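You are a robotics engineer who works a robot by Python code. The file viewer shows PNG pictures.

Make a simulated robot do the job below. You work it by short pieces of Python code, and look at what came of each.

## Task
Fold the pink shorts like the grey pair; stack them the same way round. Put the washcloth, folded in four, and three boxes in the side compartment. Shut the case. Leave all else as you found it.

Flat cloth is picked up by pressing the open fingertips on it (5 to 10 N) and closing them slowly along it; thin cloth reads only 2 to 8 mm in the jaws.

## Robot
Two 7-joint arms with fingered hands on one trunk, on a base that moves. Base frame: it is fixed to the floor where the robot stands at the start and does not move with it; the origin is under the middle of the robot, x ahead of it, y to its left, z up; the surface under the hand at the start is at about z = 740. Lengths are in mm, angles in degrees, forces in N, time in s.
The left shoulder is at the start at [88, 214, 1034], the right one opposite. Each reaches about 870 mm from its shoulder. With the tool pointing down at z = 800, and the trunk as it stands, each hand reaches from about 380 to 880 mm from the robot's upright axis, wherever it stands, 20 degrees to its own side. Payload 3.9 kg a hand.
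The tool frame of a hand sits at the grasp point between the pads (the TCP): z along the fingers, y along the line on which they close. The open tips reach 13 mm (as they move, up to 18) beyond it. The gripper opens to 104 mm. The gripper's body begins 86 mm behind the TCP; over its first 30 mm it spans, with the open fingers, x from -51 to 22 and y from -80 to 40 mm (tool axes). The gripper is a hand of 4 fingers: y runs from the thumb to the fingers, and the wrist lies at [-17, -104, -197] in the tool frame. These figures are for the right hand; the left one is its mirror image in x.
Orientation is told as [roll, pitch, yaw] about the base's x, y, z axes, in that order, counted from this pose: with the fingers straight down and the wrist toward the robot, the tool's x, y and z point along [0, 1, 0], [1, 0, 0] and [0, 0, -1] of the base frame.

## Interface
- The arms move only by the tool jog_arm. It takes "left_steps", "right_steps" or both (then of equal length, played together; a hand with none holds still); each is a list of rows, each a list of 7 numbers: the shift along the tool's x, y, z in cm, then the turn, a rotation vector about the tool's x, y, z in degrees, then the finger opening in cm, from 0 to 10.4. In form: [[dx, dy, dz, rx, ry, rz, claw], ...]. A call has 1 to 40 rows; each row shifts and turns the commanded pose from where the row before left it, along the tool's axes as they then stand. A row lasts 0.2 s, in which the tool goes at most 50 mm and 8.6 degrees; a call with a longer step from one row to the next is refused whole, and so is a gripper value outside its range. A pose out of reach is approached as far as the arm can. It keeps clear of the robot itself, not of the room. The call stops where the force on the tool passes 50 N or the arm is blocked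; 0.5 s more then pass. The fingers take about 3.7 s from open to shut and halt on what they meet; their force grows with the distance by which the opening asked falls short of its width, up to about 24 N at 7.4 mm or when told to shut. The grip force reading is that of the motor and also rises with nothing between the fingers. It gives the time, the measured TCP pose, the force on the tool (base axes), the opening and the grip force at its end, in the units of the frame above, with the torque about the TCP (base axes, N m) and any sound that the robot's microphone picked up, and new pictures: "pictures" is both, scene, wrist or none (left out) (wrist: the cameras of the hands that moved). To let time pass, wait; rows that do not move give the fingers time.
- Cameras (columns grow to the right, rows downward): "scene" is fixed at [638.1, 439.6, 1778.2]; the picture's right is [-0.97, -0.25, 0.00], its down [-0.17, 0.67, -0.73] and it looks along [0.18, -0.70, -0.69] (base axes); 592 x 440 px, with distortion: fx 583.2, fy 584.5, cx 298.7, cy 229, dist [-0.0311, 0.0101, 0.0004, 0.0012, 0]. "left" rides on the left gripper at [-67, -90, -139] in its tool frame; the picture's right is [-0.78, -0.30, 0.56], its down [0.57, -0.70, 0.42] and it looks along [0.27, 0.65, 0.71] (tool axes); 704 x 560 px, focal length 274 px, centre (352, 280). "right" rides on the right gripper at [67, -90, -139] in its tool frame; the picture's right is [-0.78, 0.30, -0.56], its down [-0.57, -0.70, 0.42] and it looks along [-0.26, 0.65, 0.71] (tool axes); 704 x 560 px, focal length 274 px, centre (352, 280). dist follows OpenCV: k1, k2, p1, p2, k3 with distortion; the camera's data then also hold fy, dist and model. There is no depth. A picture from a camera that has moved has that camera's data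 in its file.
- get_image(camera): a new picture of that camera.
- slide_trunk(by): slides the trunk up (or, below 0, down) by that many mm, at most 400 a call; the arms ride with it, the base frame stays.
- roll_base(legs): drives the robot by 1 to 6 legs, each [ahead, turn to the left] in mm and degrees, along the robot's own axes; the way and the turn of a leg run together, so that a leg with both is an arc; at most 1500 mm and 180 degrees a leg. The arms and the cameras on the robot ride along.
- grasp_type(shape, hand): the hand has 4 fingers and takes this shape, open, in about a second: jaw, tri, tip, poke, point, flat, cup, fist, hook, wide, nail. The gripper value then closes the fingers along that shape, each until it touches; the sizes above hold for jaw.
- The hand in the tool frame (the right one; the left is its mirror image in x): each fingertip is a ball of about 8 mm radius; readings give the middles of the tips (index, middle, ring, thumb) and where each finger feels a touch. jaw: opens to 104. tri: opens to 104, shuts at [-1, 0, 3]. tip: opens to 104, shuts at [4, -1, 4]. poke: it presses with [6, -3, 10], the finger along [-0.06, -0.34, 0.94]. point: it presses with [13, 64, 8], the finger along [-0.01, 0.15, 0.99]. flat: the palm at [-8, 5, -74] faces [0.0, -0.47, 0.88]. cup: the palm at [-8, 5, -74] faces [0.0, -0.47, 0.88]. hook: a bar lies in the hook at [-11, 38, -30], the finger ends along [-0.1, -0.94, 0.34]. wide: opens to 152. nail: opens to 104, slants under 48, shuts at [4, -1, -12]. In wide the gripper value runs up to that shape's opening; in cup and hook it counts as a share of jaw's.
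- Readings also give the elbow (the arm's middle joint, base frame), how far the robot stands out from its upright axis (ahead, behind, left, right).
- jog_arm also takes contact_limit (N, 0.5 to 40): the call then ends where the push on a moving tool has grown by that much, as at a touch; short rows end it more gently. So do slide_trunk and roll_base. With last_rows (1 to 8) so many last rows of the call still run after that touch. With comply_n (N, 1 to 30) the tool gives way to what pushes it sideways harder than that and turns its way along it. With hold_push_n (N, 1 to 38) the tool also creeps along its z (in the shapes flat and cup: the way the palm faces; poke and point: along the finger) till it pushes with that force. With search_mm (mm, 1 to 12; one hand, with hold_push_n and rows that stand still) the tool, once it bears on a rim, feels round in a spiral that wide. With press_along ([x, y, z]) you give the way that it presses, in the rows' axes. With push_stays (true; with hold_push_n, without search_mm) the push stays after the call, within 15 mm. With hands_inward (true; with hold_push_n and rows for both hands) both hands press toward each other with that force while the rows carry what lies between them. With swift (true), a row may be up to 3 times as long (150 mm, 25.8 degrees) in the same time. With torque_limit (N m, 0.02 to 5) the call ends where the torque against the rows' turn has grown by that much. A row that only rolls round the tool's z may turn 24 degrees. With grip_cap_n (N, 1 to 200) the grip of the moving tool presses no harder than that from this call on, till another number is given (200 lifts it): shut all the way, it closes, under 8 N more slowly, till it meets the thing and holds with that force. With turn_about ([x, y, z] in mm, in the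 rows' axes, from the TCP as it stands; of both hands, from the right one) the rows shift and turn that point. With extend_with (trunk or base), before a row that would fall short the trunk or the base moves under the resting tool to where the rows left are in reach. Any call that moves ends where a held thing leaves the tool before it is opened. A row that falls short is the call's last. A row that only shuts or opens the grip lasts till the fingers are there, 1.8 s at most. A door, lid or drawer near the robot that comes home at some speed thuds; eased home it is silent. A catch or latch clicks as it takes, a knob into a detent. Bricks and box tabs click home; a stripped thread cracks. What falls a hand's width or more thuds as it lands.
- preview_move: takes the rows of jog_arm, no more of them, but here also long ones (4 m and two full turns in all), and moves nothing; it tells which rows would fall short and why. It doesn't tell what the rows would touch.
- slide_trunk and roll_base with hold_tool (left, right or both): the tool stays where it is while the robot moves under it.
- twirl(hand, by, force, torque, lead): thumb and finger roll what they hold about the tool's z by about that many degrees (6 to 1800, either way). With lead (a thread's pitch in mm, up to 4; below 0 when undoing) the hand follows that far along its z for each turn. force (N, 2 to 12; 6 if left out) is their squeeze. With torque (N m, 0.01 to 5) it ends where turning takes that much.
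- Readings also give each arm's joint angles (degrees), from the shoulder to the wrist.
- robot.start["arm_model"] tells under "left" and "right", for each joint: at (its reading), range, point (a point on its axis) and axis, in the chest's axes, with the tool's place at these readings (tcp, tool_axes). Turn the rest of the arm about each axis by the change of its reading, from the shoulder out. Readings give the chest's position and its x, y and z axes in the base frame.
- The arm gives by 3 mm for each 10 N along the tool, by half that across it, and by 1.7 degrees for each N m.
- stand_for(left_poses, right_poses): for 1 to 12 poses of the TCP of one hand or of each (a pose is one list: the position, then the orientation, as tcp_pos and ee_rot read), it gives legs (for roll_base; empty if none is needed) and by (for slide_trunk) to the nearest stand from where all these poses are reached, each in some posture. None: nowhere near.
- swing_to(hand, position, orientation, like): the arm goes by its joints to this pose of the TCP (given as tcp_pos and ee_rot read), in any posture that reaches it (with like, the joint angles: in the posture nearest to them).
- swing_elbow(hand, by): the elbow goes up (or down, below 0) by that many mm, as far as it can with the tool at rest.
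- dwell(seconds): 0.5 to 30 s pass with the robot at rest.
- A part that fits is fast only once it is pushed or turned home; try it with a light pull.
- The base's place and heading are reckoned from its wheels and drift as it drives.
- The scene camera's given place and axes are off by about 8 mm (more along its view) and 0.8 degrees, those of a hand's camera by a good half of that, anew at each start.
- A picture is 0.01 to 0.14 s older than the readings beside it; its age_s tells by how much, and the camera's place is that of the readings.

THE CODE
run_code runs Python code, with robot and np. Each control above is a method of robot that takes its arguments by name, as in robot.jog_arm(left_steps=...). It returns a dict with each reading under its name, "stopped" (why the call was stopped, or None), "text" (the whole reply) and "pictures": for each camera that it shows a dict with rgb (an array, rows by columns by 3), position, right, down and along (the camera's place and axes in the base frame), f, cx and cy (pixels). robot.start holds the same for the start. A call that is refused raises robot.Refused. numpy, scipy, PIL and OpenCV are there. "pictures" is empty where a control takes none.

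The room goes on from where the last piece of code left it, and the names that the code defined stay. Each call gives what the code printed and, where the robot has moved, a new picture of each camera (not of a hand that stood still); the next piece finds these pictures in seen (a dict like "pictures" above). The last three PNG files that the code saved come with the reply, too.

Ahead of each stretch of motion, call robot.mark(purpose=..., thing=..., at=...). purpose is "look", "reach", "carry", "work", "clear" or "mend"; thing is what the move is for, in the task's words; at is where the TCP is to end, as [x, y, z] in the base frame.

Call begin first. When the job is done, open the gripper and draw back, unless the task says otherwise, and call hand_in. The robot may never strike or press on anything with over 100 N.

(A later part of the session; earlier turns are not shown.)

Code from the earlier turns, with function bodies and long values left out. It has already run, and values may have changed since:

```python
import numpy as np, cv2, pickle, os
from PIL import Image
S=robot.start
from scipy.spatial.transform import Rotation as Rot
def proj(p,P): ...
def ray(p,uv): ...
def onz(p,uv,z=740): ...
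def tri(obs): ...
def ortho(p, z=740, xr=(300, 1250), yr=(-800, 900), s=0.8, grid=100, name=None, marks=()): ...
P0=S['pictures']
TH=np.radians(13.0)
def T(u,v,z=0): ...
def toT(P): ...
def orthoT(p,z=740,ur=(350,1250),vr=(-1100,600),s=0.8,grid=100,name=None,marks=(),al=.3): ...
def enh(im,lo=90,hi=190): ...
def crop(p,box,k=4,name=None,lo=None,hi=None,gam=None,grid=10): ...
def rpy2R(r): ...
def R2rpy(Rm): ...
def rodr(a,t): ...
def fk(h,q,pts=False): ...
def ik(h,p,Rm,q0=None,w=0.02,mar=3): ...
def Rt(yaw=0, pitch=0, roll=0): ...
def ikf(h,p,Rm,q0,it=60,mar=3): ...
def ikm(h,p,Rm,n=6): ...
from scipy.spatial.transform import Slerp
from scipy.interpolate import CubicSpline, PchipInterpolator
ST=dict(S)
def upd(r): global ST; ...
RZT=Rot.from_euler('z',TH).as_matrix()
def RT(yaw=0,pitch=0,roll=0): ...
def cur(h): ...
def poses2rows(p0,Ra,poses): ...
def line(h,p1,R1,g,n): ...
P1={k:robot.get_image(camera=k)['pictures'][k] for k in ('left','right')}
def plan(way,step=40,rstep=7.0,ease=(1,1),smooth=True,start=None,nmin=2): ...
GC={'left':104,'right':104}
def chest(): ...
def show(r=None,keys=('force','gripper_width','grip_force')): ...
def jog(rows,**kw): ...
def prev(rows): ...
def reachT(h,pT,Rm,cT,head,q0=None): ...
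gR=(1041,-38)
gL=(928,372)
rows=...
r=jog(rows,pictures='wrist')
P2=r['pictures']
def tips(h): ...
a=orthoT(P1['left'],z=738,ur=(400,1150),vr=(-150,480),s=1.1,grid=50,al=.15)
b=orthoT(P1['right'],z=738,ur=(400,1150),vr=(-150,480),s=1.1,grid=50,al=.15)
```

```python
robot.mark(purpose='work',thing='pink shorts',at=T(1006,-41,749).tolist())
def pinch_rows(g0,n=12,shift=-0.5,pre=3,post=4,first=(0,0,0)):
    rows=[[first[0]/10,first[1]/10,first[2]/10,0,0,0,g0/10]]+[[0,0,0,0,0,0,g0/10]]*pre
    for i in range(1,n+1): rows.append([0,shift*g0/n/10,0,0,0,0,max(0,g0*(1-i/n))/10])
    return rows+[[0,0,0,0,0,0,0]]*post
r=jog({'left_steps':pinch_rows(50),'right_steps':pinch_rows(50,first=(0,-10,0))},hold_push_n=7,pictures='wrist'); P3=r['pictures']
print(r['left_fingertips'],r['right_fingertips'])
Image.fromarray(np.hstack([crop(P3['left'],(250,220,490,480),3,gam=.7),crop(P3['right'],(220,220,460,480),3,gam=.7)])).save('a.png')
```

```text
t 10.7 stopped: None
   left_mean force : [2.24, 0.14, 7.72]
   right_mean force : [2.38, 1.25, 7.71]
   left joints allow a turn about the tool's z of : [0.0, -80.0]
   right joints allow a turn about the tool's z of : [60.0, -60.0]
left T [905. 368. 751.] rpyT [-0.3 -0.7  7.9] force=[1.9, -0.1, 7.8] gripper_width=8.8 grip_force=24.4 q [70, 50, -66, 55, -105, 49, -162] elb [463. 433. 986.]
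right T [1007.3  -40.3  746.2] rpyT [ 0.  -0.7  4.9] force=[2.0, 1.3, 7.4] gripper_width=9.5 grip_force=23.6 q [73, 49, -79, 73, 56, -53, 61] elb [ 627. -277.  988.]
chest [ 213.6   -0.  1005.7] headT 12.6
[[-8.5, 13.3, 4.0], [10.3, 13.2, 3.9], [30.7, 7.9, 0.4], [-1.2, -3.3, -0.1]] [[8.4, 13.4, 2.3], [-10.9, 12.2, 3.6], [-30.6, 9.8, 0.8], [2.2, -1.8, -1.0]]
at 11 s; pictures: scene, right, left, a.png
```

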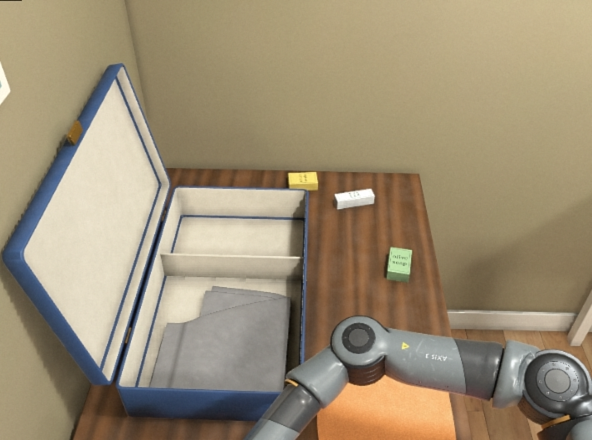

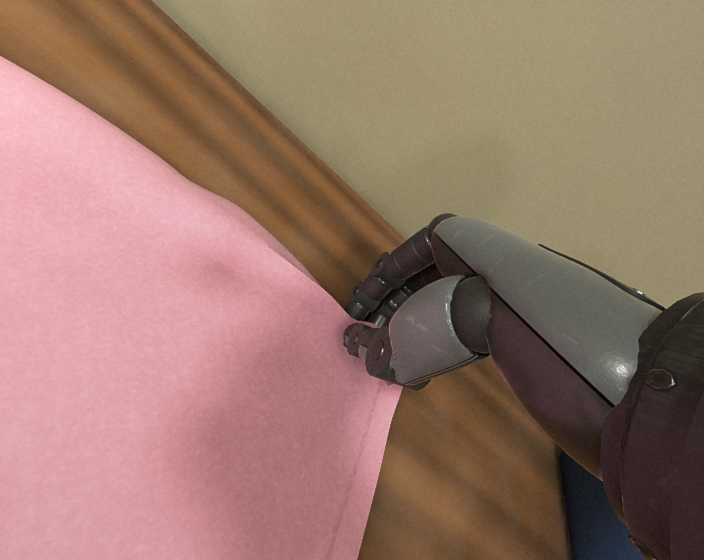

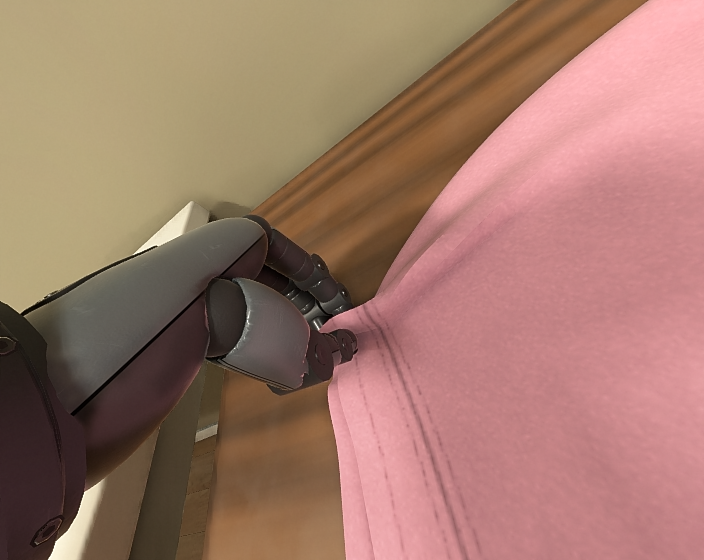

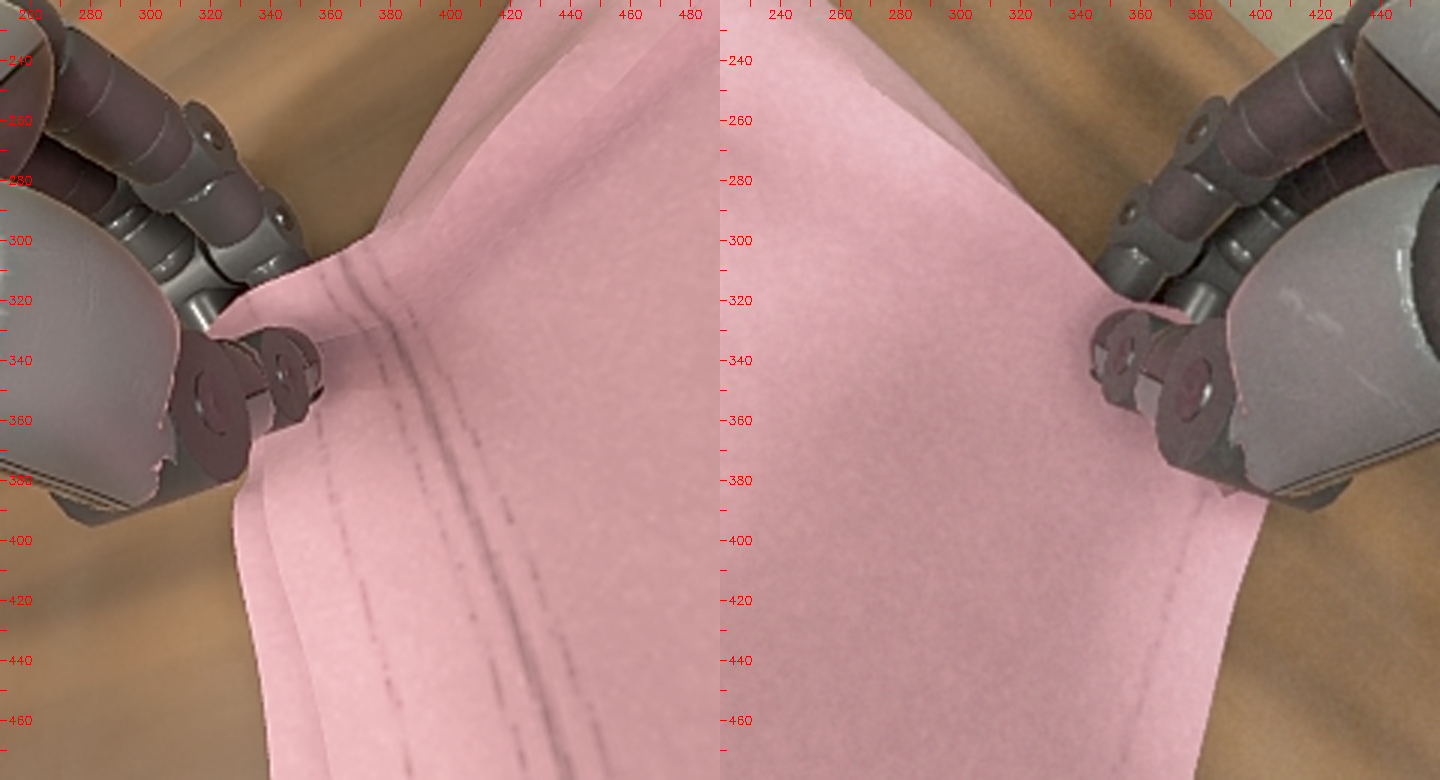

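```python
for back in (120,160,200):
  c=(214-back*np.cos(np.radians(13.7)),-back*np.sin(np.radians(13.7)))
  for cz in (1005,1085):
    for pit in (0,25):
        qr,er=reachT('right',(508,-40,765),RT(5,pit),(*c,cz),15,ST['right_joint angles'])
        ql,el=reachT('left',(610,368,765),RT(0,pit),(*c,cz),15,ST['left_joint angles'])
        print(back,cz,pit,qr.round(0),round(er,1),ql.round(0),round(el,1))
```

```text
120 1005 0 [  -7.   -3.  -39.  141.  -33. -106.   27.] 0.0 [  59.   82.  -64.   97.  -99.   45. -162.] 0.1
120 1005 25 [-46. -10. -52. 141. -61. -51.  26.] 0.0 [  48.   91.  -60.  113. -141.   22. -122.] 0.0
120 1085 0 [  3.  40. -51. 141.  -9. -97.  70.] 0.0 [  54.   77.  -68.   93. -106.   37. -159.] 0.0
120 1085 25 [ 38.  60. -99. 139. -28. -99. 113.] 0.1 [  35.   81.  -54.  108. -158.   21. -115.] 0.0
160 1005 0 [  13.   29.  -40.  141.   -1. -110.   59.] 0.0 [  61.   75.  -63.   87.  -98.   47. -167.] 0.0
160 1005 25 [ -4.  30. -50. 140. -39. -85.  60.] 0.0 [  51.   85.  -61.  103. -132.   20. -133.] 0.0
160 1085 0 [ 53.  67. -88. 141.  18. -84. 107.] 0.1 [  56.   70.  -67.   83. -102.   39. -166.] 0.1
160 1085 25 [ 42.  60. -96. 136. -22. -94. 113.] 0.0 [  41.   76.  -57.   98. -149.   18. -125.] 0.0
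200 1005 0 [ 50.  66. -66. 141.  33. -90.  95.] 0.1 [  74.   71.  -80.   78.  -90.   41. -169.] 5.7
200 1005 25 [ 38.  61. -75. 141. -12. -94.  98.] 0.1 [  54.   78.  -63.   93. -123.   19. -145.] 0.1
200 1085 0 [ 55.  65. -86. 135.  23. -80. 104.] 0.0 [  71.   65.  -87.   73.  -90.   32. -169.] 5.2
200 1085 25 [ 45.  60. -93. 131. -17. -90. 112.] 0.0 [  46.   70.  -60.   87. -137.   15. -138.] 0.0
at 11 s; pictures: none, as the robot has not moved
```

```python
robot.mark(purpose='work',thing='pink shorts',at=T(847,-40,951).tolist())
rows=plan({'right':[(T(985,-40,810),RT(5,2),0),(T(930,-40,895),RT(4,6),0),(T(847,-40,951),RT(3,10),0)],
           'left':[(T(893,368,785),RT(6,2),0),(T(874,368,822),RT(3,6),0),(T(850,368,850),RT(0,10),0)]},step=25)
r=jog(rows,pictures='wrist'); P4=r['pictures']
```

```text
t 13.8 stopped: None
   left joints allow a turn about the tool's z of : [0.0, -140.0]
   right joints allow a turn about the tool's z of : [110.0, -220.0]
left T [850.1 368.8 844.8] rpyT [ 0.1 -9.1  0.3] force=[0.0, -1.1, -0.8] gripper_width=8.2 grip_force=24.3 q [69, 70, -61, 81, -102, 47, -162] elb [ 390.  491. 1025.]
right T [849.1 -40.2 946.9] rpyT [-0.1 -9.6  3.2] force=[0.0, 0.4, -0.7] gripper_width=7.1 grip_force=23.8 q [81, 77, -68, 123, 57, -78, 79] elb [ 565. -380. 1078.]
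chest [2.153e+02 6.000e-01 1.005e+03] headT 12.6
at 14 s; pictures: scene, right, left
```

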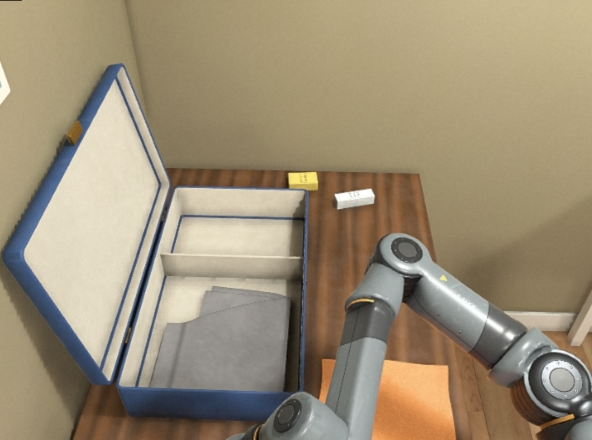

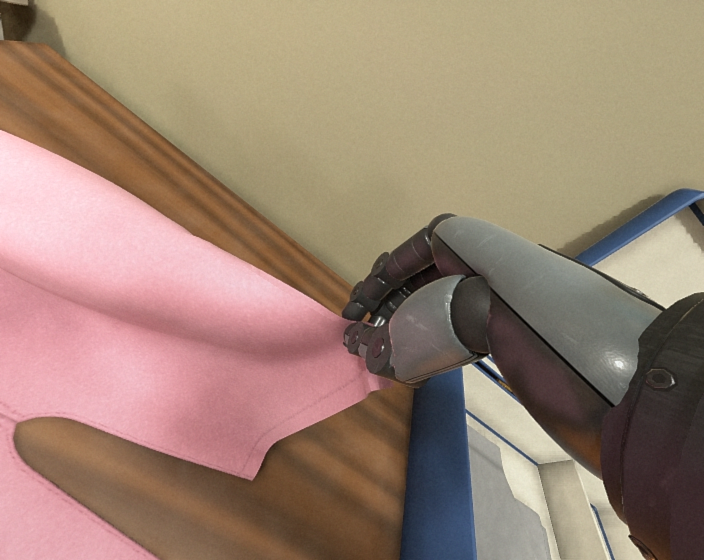

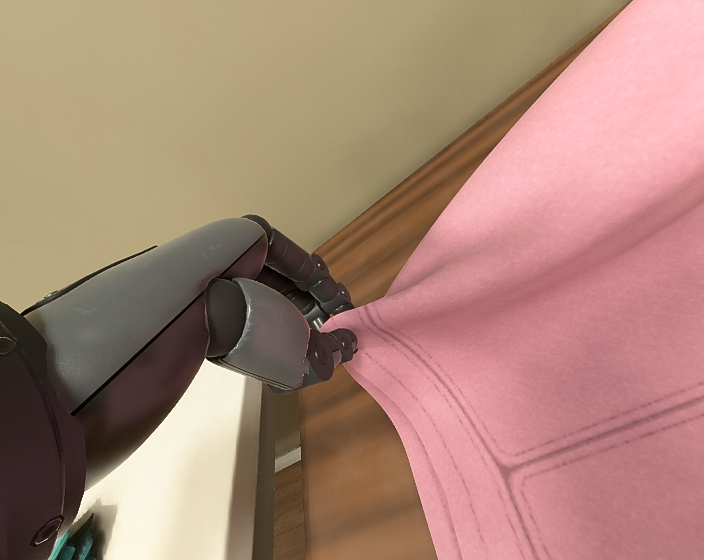

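```python
robot.mark(purpose='work',thing='pink shorts',at=T(680,-50,947).tolist())
r=upd(robot.roll_base(legs=[[-178,2.5]])); show(r)
P5={k:robot.get_image(camera=k)['pictures'][k] for k in ('left','right')}
rows=plan({'right':[(T(590,-42,895),RT(3,16),0),(T(530,-40,820),RT(3,20),0),(T(508,-40,770),RT(3,22),0)],
           'left':[(T(640,364,818),RT(0,16),0),(T(618,368,790),RT(0,20),0),(T(610,368,772),RT(0,22),0)]},step=25)
prev(rows)
```

```text
t 16.1 stopped: None
left T [659.  352.5 845.8] rpyT [ 0.  -9.4  2.7] force=[-0.3, -0.5, -0.6] gripper_width=8.2 grip_force=23.7 q [69, 70, -61, 81, -102, 47, -162] elb [ 194.  455. 1026.]
right T [675.3 -55.9 947.3] rpyT [-0.1 -9.6  5.8] force=[0.1, 0.3, -0.3] gripper_width=7.1 grip_force=24.0 q [81, 77, -68, 123, 57, -78, 79] elb [ 408. -408. 1078.]
chest [  40.6  -42.6 1005. ] headT 15.0
13 rows; every row is in reach
left fingertips at the last pose, as now bent (base frame): [[528.0, 491.0, 773.0], [523.0, 510.0, 773.0], [512.0, 527.0, 774.0], [510.0, 494.0, 771.0]]
right fingertips at the last pose, as now bent (base frame): [[516.0, 87.0, 771.0], [519.0, 68.0, 771.0], [520.0, 49.0, 771.0], [503.0, 77.0, 769.0]]
at 16 s; pictures: scene, right, left
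```

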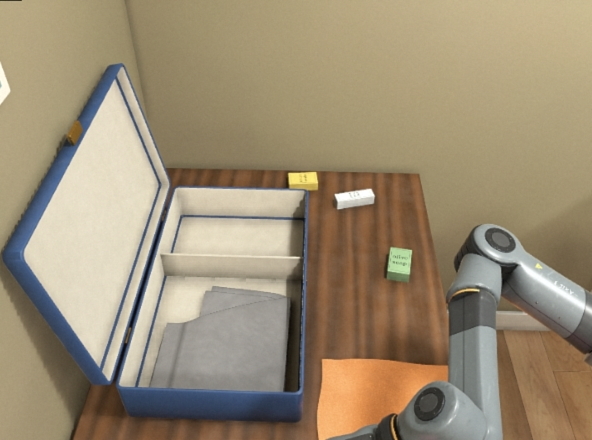

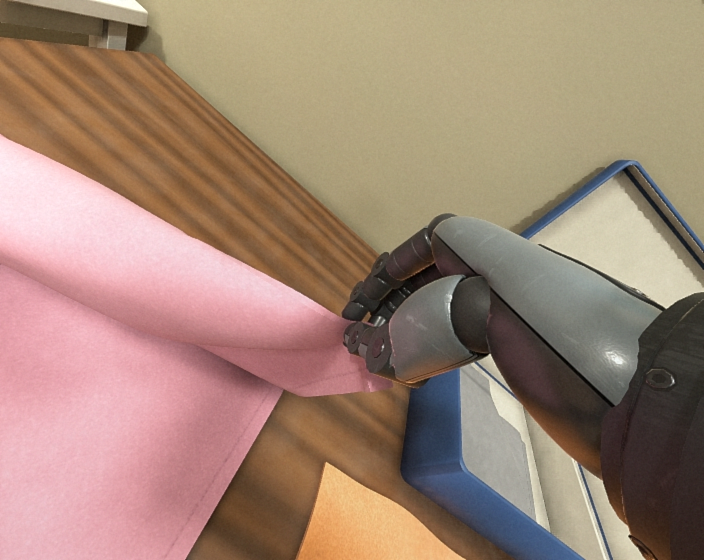

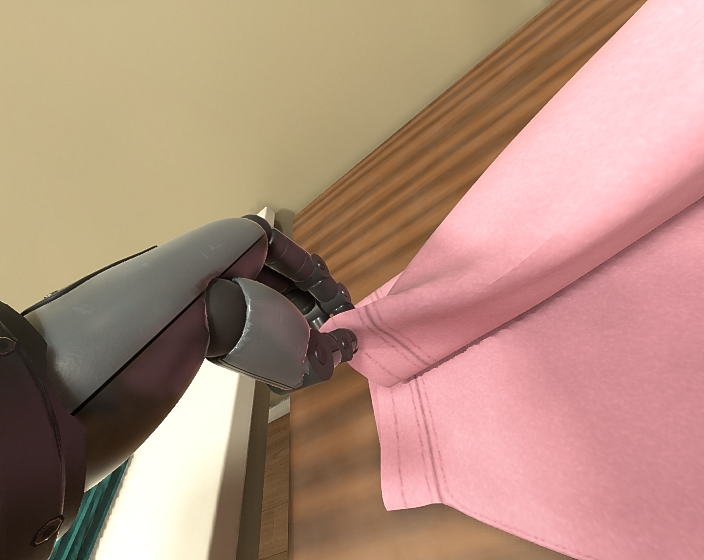

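```python
a=orthoT(P5['left'],z=739,ur=(400,900),vr=(0,480),s=1.4,grid=50,al=.15)
b=orthoT(P5['right'],z=738,ur=(400,900),vr=(-250,230),s=1.4,grid=50,al=.15)
Image.fromarray(np.hstack([a,b])).save('a.png')
a=orthoT(P0['left'],z=738,ur=(400,900),vr=(-250,480),s=1.4,grid=50,al=.15,name='b.png')
```

```text
at 16 s; pictures: a.png, b.png
```

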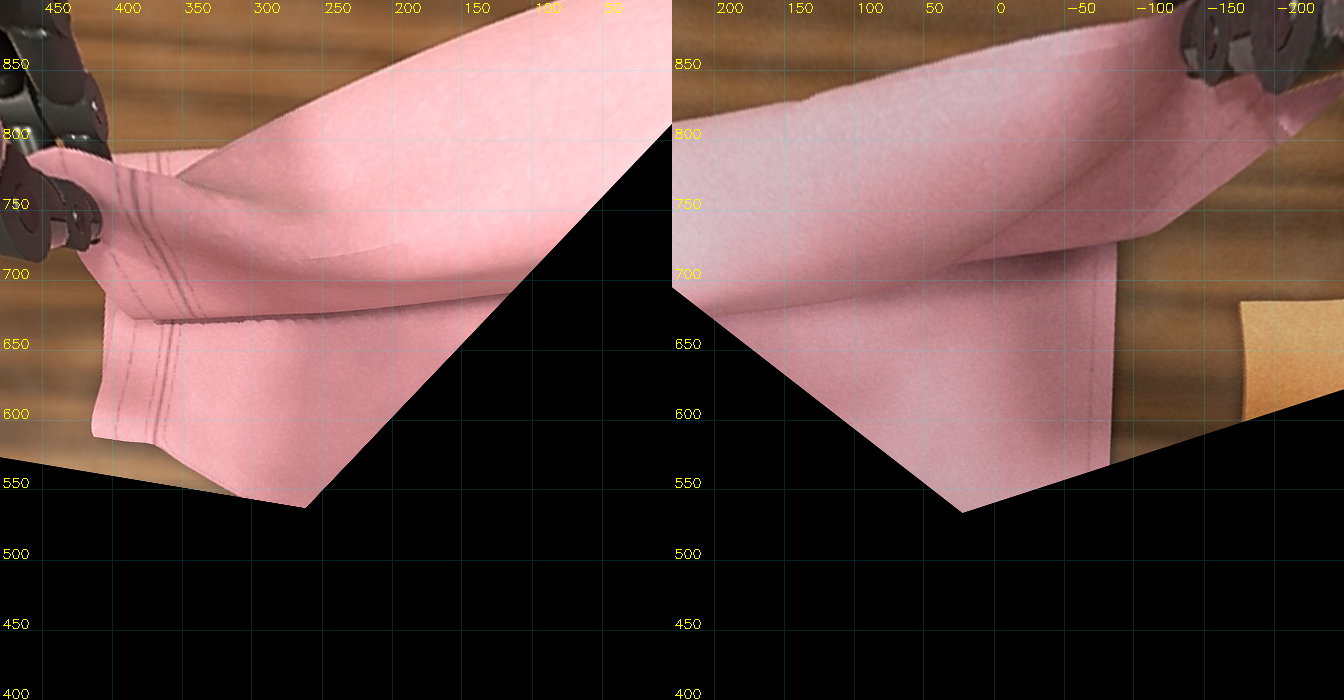

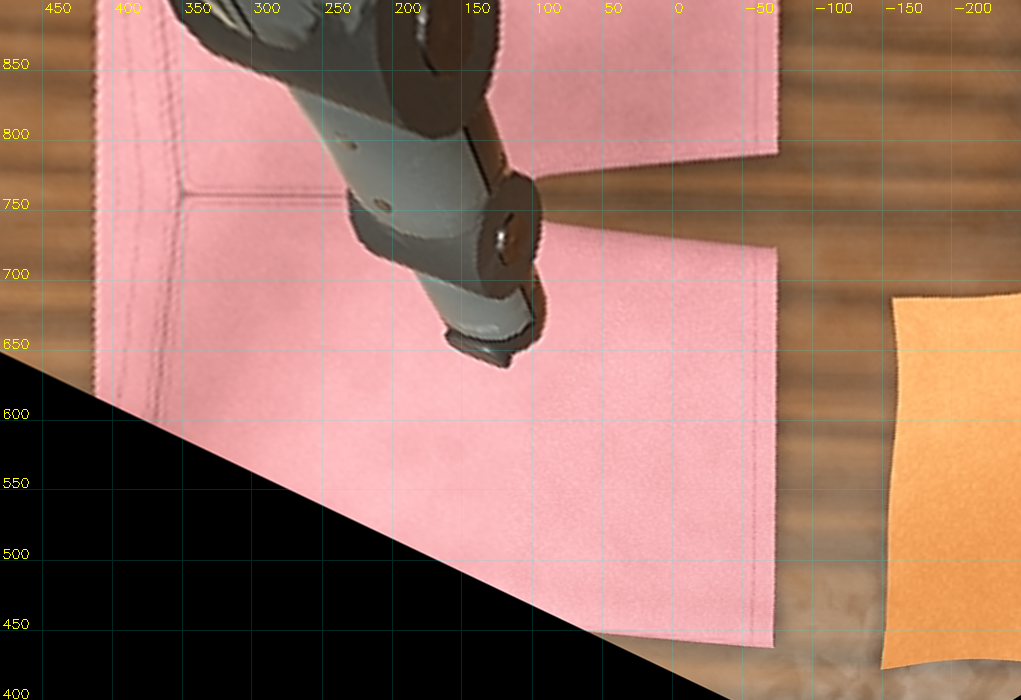

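```python
robot.mark(purpose='work',thing='pink shorts',at=T(506,-24,770).tolist())
rows=plan({'right':[(T(595,-38,895),RT(3,16),0),(T(532,-28,820),RT(1,20),0),(T(506,-24,770),RT(0,22),0)],
           'left':[(T(654,366,825),RT(0,16),0),(T(648,375,795),RT(-2,20),0),(T(644,378,773),RT(-3,22),0)]},step=25)
r=jog(rows,pictures='wrist'); P6=r['pictures']
a=orthoT(P6['left'],z=739,ur=(400,900),vr=(0,480),s=1.4,grid=50,al=.15)
b=orthoT(P6['right'],z=738,ur=(400,900),vr=(-250,230),s=1.4,grid=50,al=.15)
Image.fromarray(np.hstack([a,b])).save('a.png')
```

```text
t 19.4 stopped: None
   left joints allow a turn about the tool's z of : [0.0, 0.0]
   right joints allow a turn about the tool's z of : [10.0, -20.0]
left T [644.4 377.5 772.7] rpyT [  0.1 -21.9  -2.8] force=[0.1, -1.8, -1.0] gripper_width=7.0 grip_force=24.2 q [54, 75, -61, 86, -101, 20, -170] elb [149. 471. 993.]
right T [506.4 -24.  770.2] rpyT [  0.2 -21.8  -0.2] force=[0.2, 0.4, 0.4] gripper_width=7.1 grip_force=23.9 q [38, 52, -74, 141, -9, -106, 97] elb [ 385. -380.  865.]
chest [  41.4  -42.7 1004.9] headT 15.0
at 20 s; pictures: scene, right, left, a.png
```

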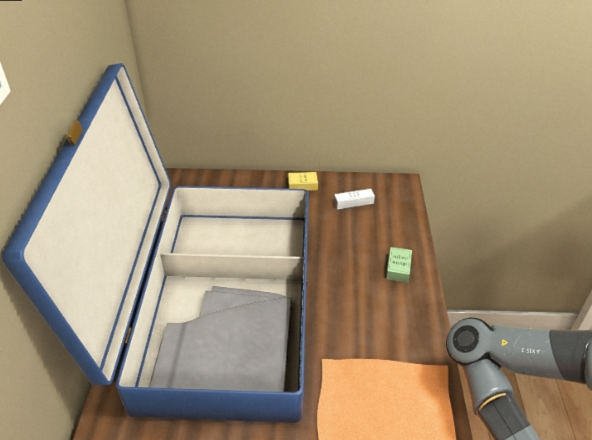

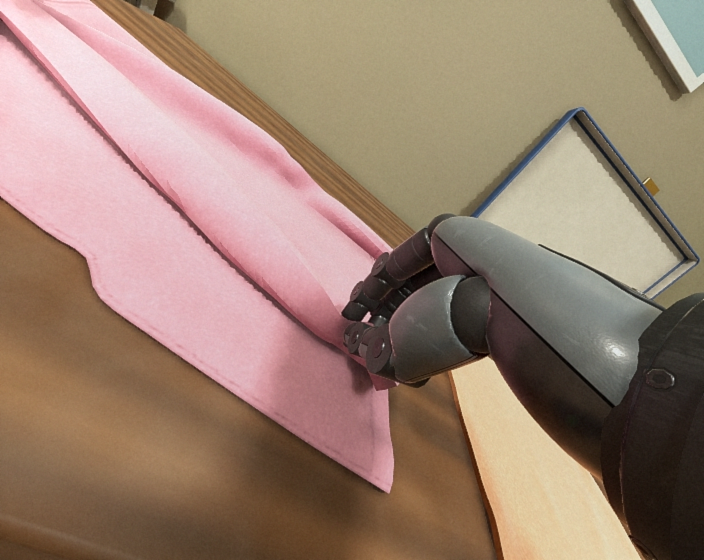

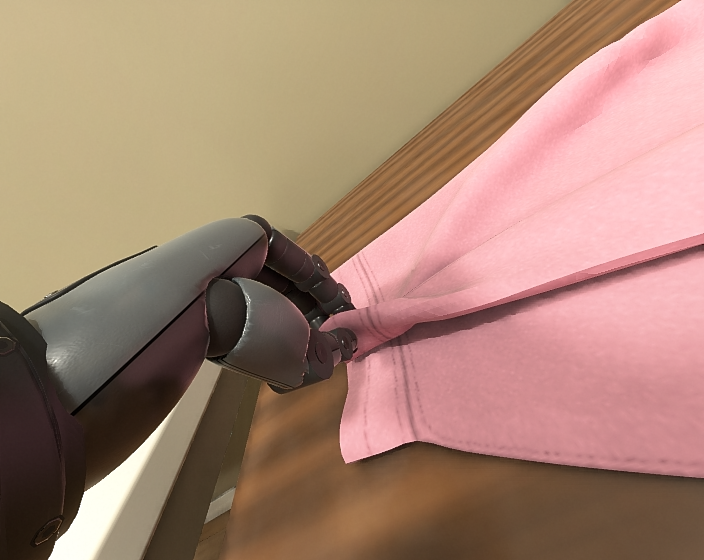

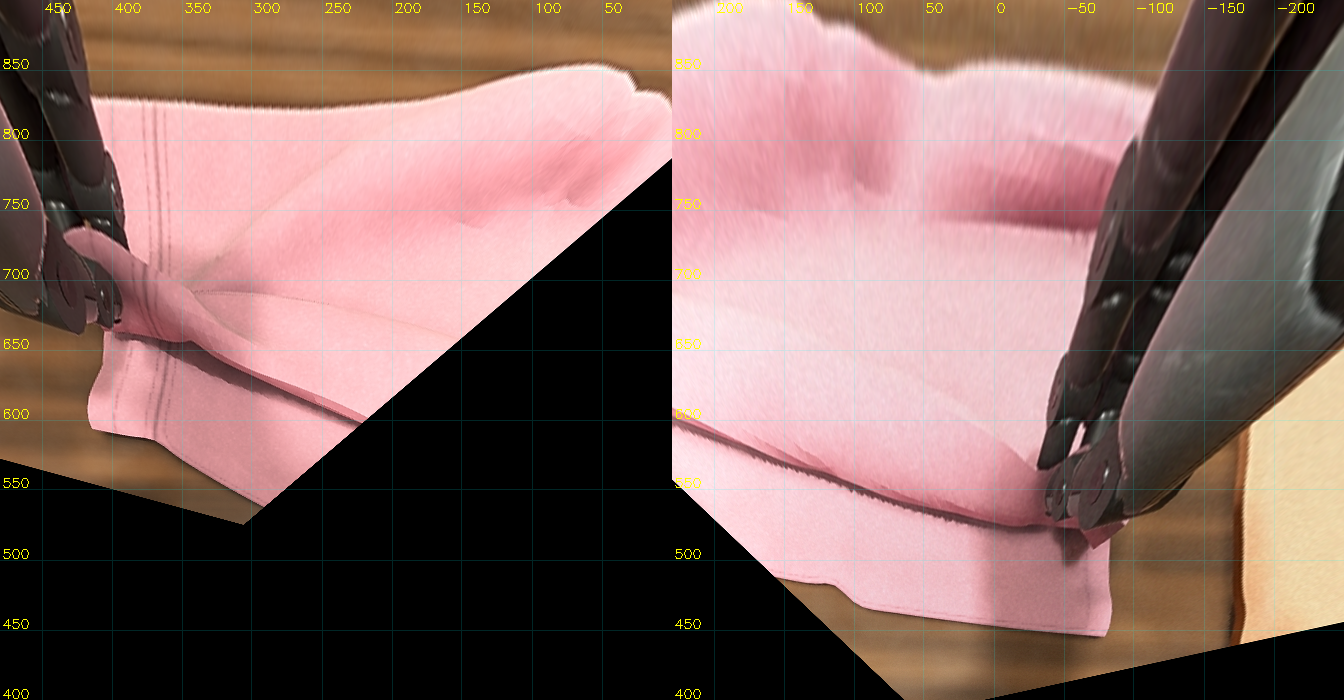

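```python
crop(P6['right'],(0,0,440,420),3,'a.png',lo=100,hi=255)
crop(P6['left'],(300,0,704,480),2.6,'b.png',lo=100,hi=255)
```

```text
at 20 s; pictures: a.png, b.png
```

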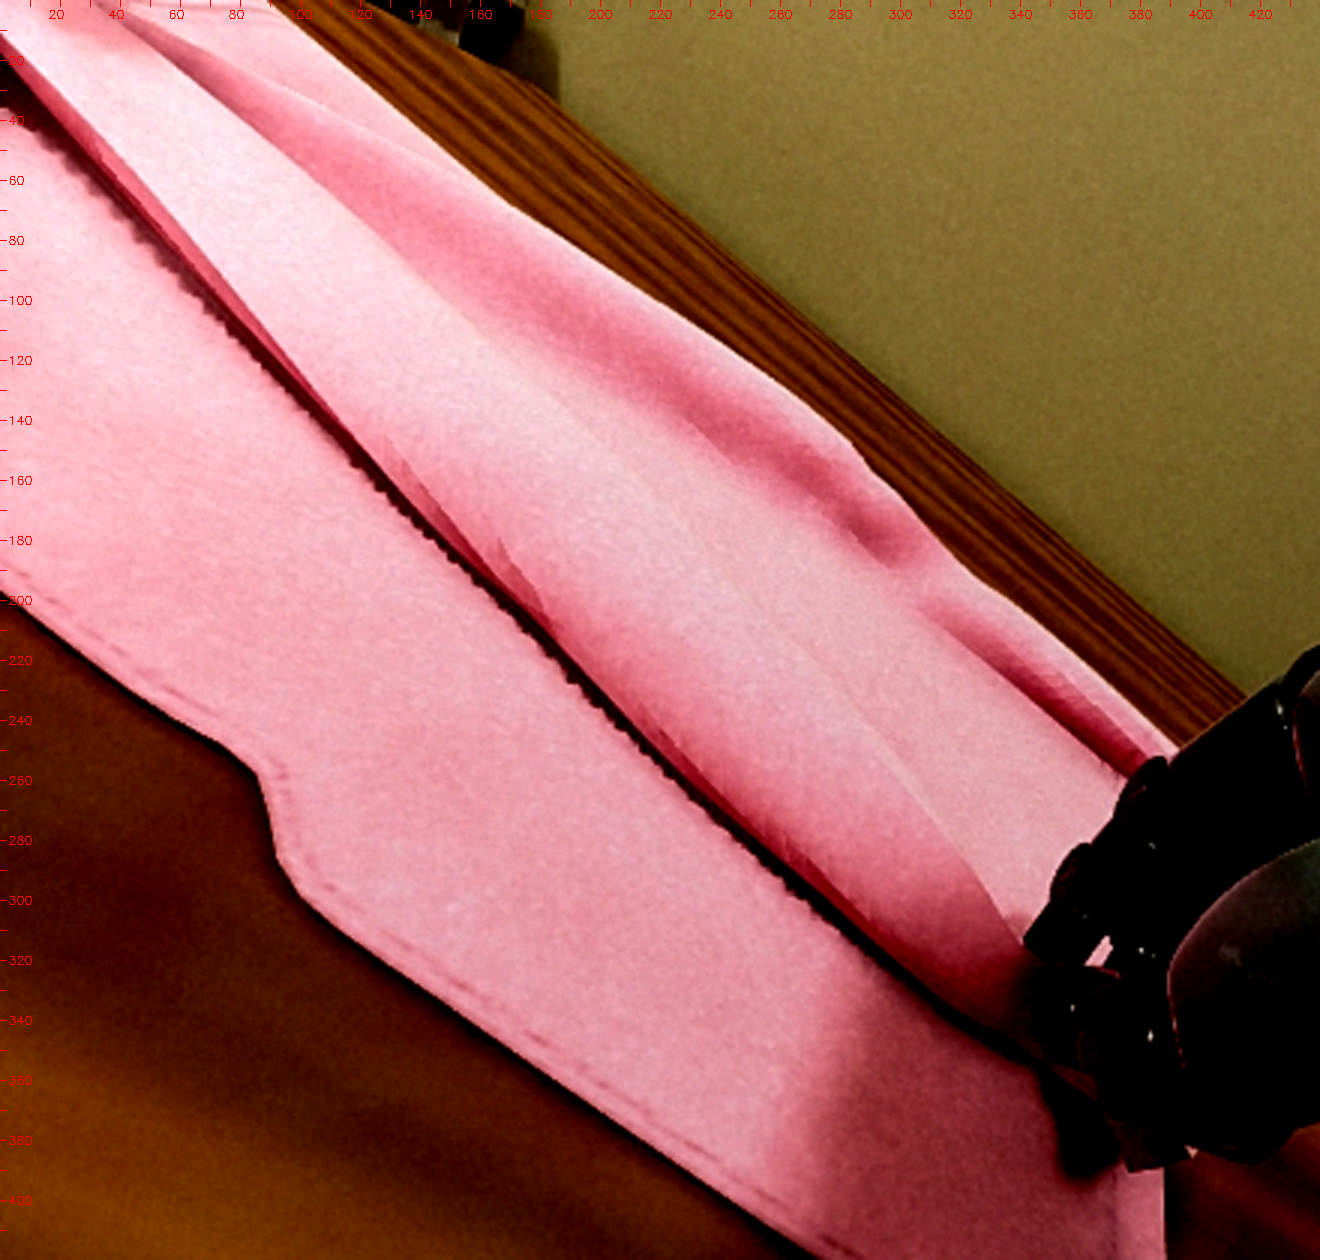

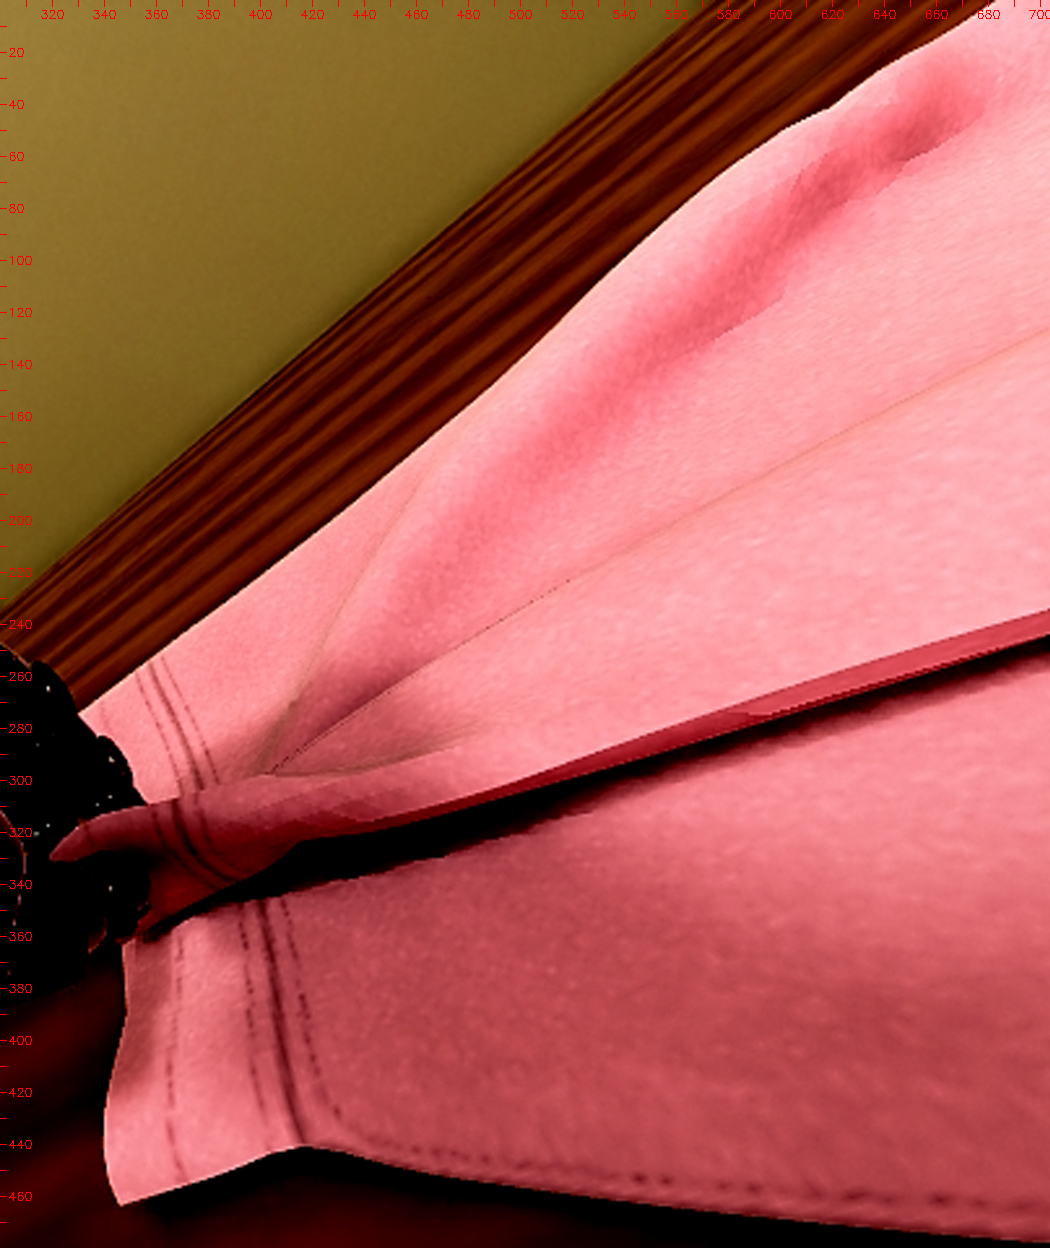

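```python
L,R=P6['left'],P6['right']
print(toT(L['position']),toT(R['position']))
for n,o in {'dimple':[(L,(664,48)),(R,(292,178))],'notch':[(L,(620,42)),(R,(287,153))],'flap root':[(L,(403,298)),(R,(32,8))]}.items():
    X,e=tri(o);print(n,toT(X).round(0),e)
for z in (745,755,765):
    Image.fromarray(np.hstack([orthoT(enh_p,z=z,ur=(450,900),vr=(-100,430),s=1.3,grid=50,al=.15) for enh_p in ({**L,'rgb':enh(L['rgb'],110,255)},{**R,'rgb':enh(R['rgb'],110,255)})])).save(f'g{z}.png')
```

```text
[506.73566794 316.72696892 867.9       ] [371.54692135  43.2280607  866.2       ]
dimple [738.  85. 753.] [1.4, 1.4]
notch [744. 106. 774.] [0.1, 0.1]
flap root [688. 342. 742.] [0.5, 0.5]
at 20 s; pictures: g745.png, g755.png, g765.png
```

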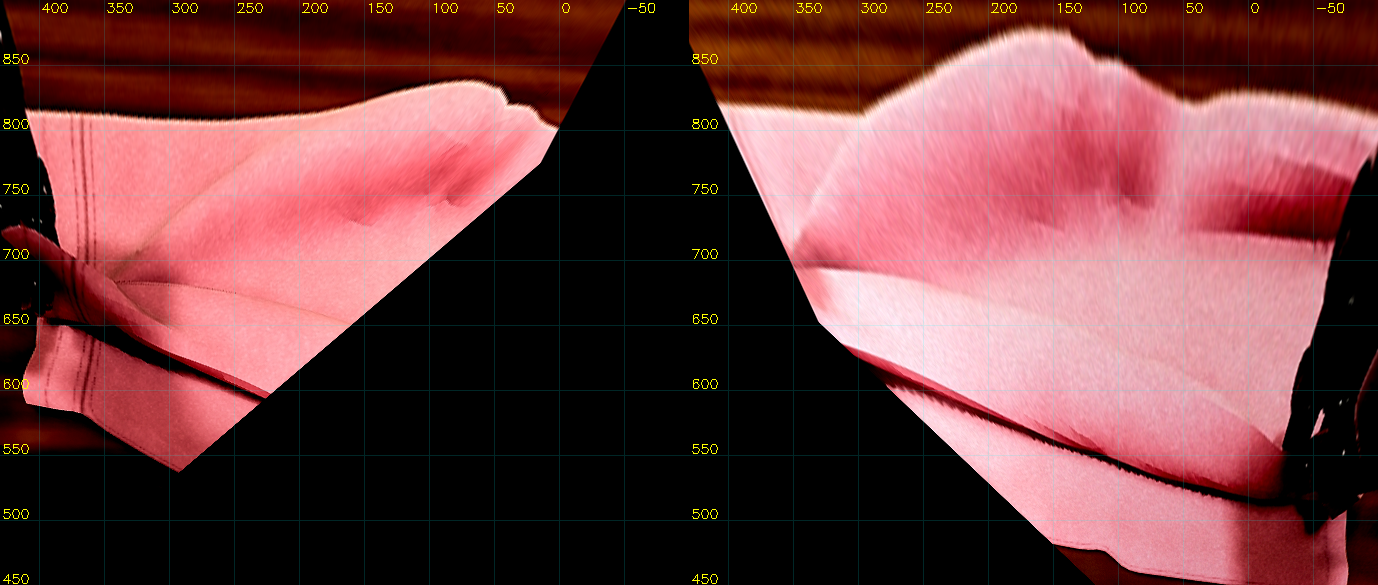

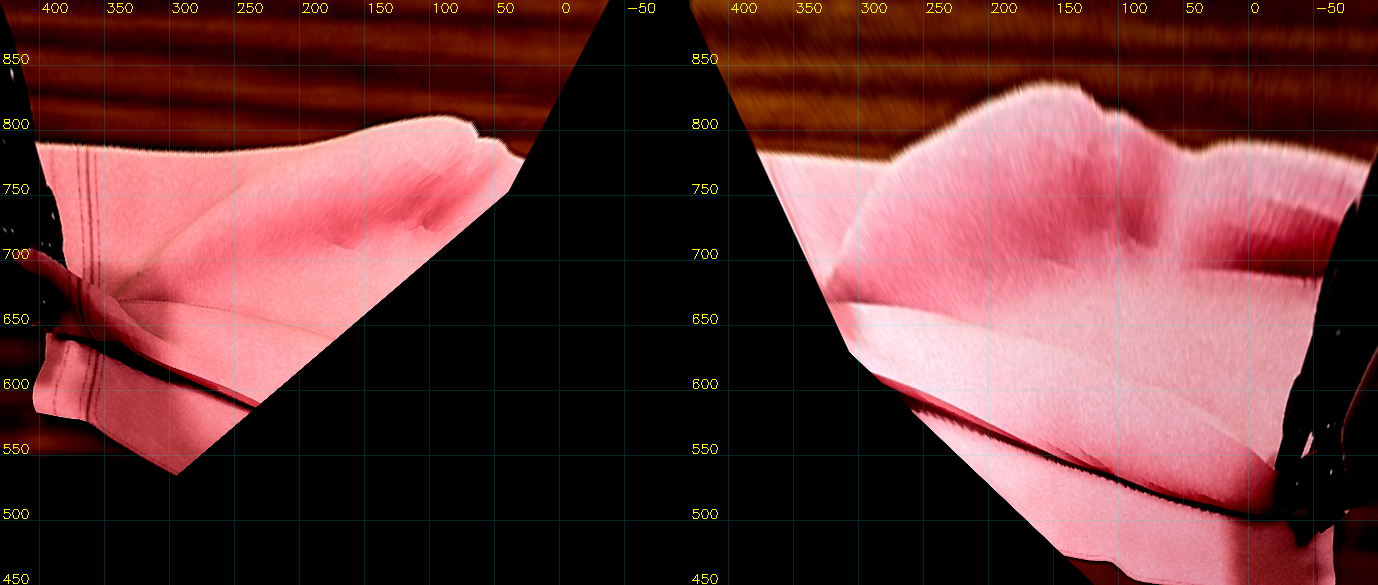

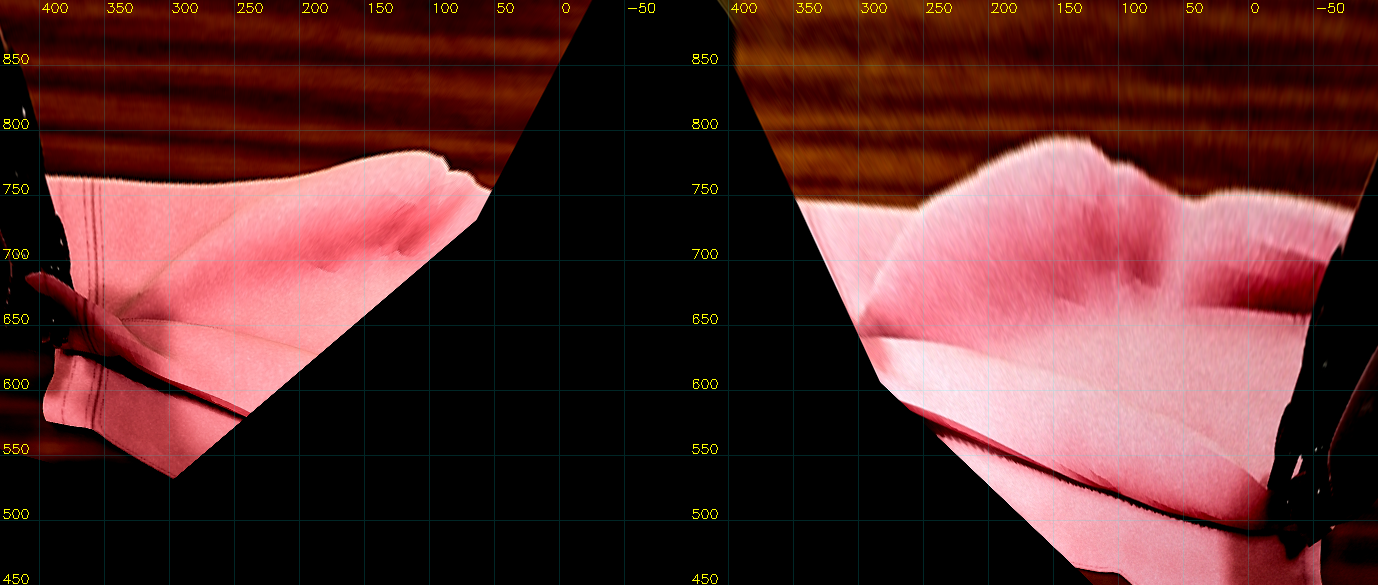

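```python
robot.mark(purpose='clear',thing='pink shorts',at=T(540,-90,930).tolist())
pl,Rl=cur('left');pr,Rr=cur('right')
rows=plan({'right':[(pr+T(-3,0,6),Rr,30),(T(495,-34,810),RT(0,18),50),(T(560,-90,930),RT(0,0),60)],
           'left':[(pl+T(-3,0,6),Rl,30),(T(630,384,810),RT(-6,18),50),(T(610,400,950),RT(-15,0),60)]},step=35)
r=prev(rows)
if 'every row' in r['text']:
    r=jog(rows,pictures='wrist'); P7=r['pictures']
    Image.fromarray(np.hstack([orthoT({**P7[k],'rgb':enh(P7[k]['rgb'],60,255)},z=743,ur=(400,900),vr=(-130,460),s=1.2,grid=50,al=.15) for k in ('left','right')])).save('a.png')
```

```text
13 rows; left hand would fall short: row 6, 7, 8, 9, 10, 11, 12, 13 (row 6: joint 7 at its end (1 is at the shoulder); short by 4.0 mm and 1.0 degrees; another posture of the arm reaches the last pose; with extend_with the robot looks for a place from which the rows are in reach)
right hand would fall short: row 11, 12, 13 (row 11: the arm would meet the robot's body; short by 38.0 mm and 4.0 degrees; another posture of the arm reaches the last pose; with extend_with the robot looks for a place from which the rows are in reach)
left fingertips at the last pose, as now bent (base frame): [[518.0, 519.0, 946.0], [517.0, 538.0, 946.0], [512.0, 557.0, 950.0], [501.0, 527.0, 950.0]]
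right fingertips at the last pose, as now bent (base frame): [[578.0, 50.0, 926.0], [579.0, 31.0, 927.0], [579.0, 11.0, 929.0], [564.0, 41.0, 930.0]]
at 20 s; pictures: scene
```

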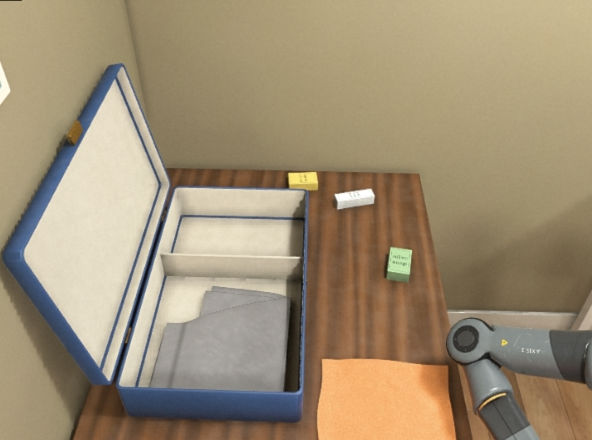

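```python
for (er,yr,pr_),(el,yl,pl_) in [(((590,-80,920),10,5),((620,380,950),15,0)),(((600,-110,920),15,10),((620,360,950),20,0))]:
    rows=plan({'right':[(pr+T(-3,0,6),Rr,30),(T(505,-34,812),RT(2,20),50),(T(*er),RT(yr,pr_),60)],
           'left':[(pl+T(-3,0,6),Rl,30),(T(632,380,812),RT(3,16),50),(T(*el),RT(yl,pl_),60)]},step=35)
    r=prev(rows)
    if 'every row' in r['text']: break
if 'every row' in r['text']:
    robot.mark(purpose='clear',thing='pink shorts',at=T(*er).tolist())
    r=jog(rows,pictures='wrist'); P7=r['pictures']
    Image.fromarray(np.hstack([orthoT({**P7[k],'rgb':enh(P7[k]['rgb'],60,255)},z=743,ur=(400,900),vr=(-130,460),s=1.2,grid=50,al=.15) for k in ('left','right')])).save('a.png')
```

```text
13 rows; every row is in reach
left fingertips at the last pose, as now bent (base frame): [[534.0, 510.0, 946.0], [524.0, 526.0, 946.0], [510.0, 540.0, 950.0], [516.0, 508.0, 950.0]]
right fingertips at the last pose, as now bent (base frame): [[603.0, 69.0, 917.0], [608.0, 50.0, 918.0], [611.0, 31.0, 920.0], [591.0, 57.0, 920.0]]
t 22.8 stopped: None
   left joints allow a turn about the tool's z of : [10.0, -110.0]
   right joints allow a turn about the tool's z of : [100.0, -240.0]
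left T [620.  380.6 950.6] rpyT [-0.1 -0.2 14.6] force=[0.0, -0.1, -0.1] gripper_width=60.9 grip_force=0.2 q [79, 73, -58, 79, -99, 71, -156] elb [ 190.  452. 1071.]
right T [590.5 -79.  920.1] rpyT [-0.3 -5.2 10.1] force=[-0.1, 0.0, -0.2] gripper_width=60.4 grip_force=0.2 q [36, 38, -18, 134, 29, -115, 50] elb [ 396. -331.  841.]
chest [  41.4  -42.6 1005.4] headT 15.0
at 23 s; pictures: scene, right, left, a.png
```

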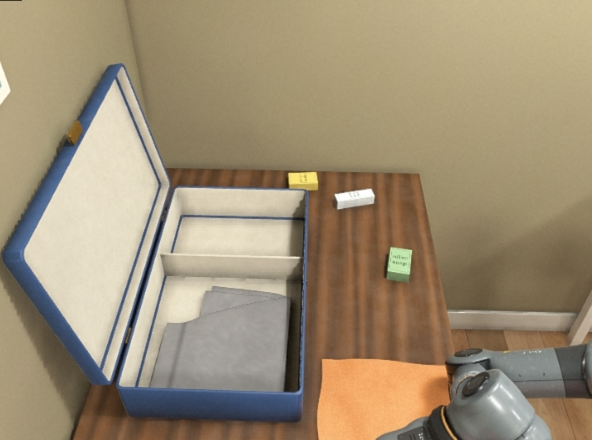

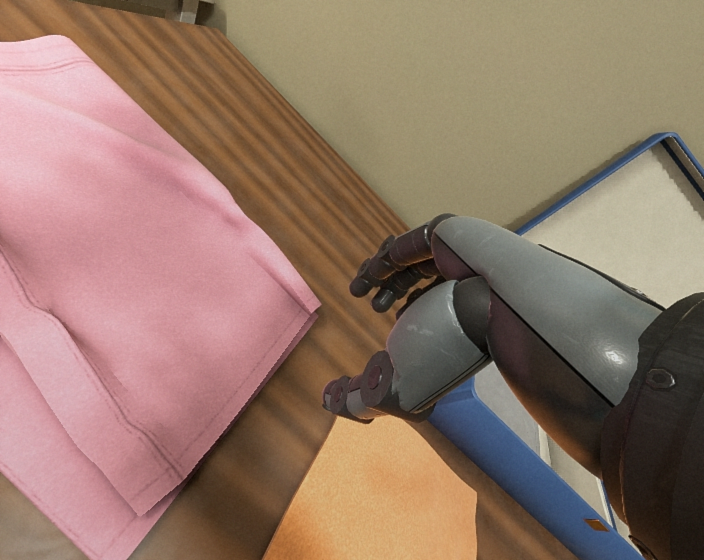

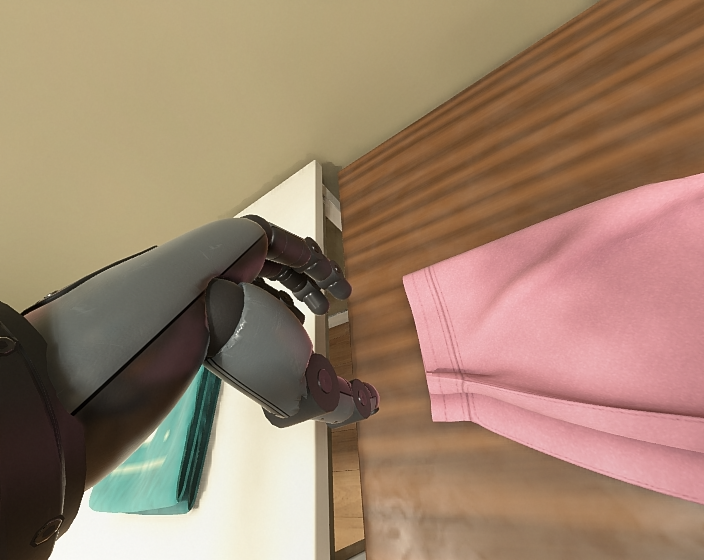

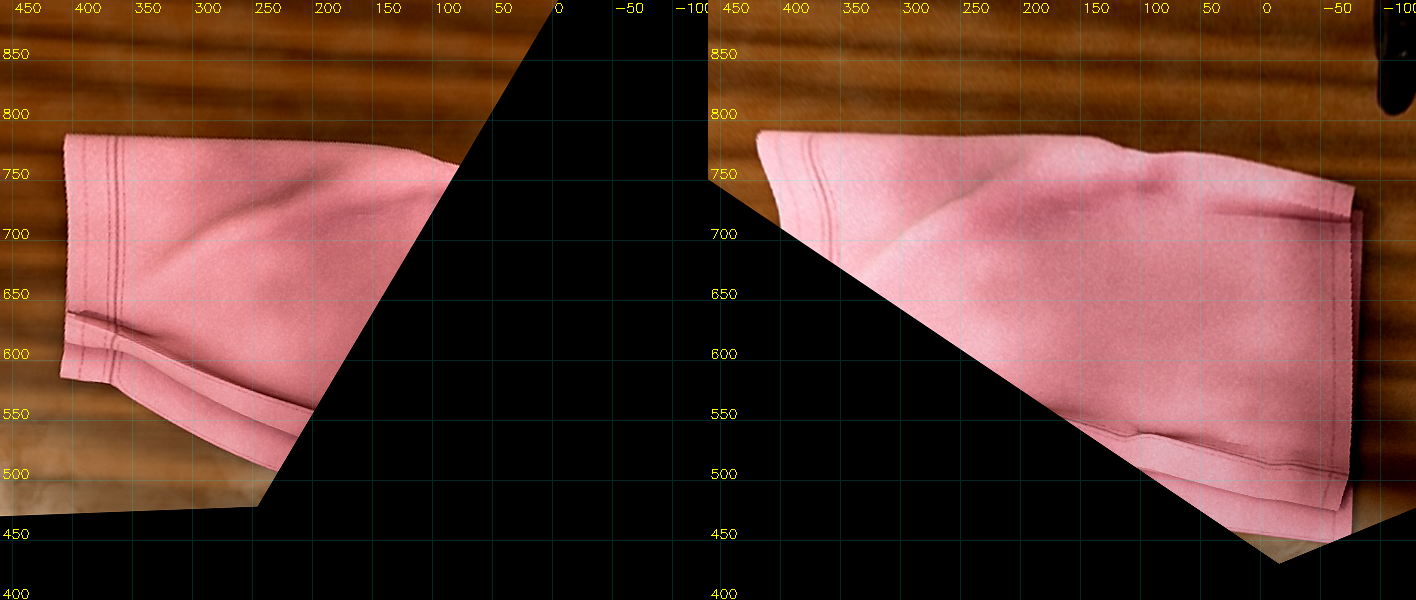

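```python
crop(P7['left'],(390,230,704,520),4,'a.png',lo=70,hi=245)
crop(P7['right'],(0,220,340,560),3.5,'b.png',lo=70,hi=245)
```

```text
at 23 s; pictures: a.png, b.png
```

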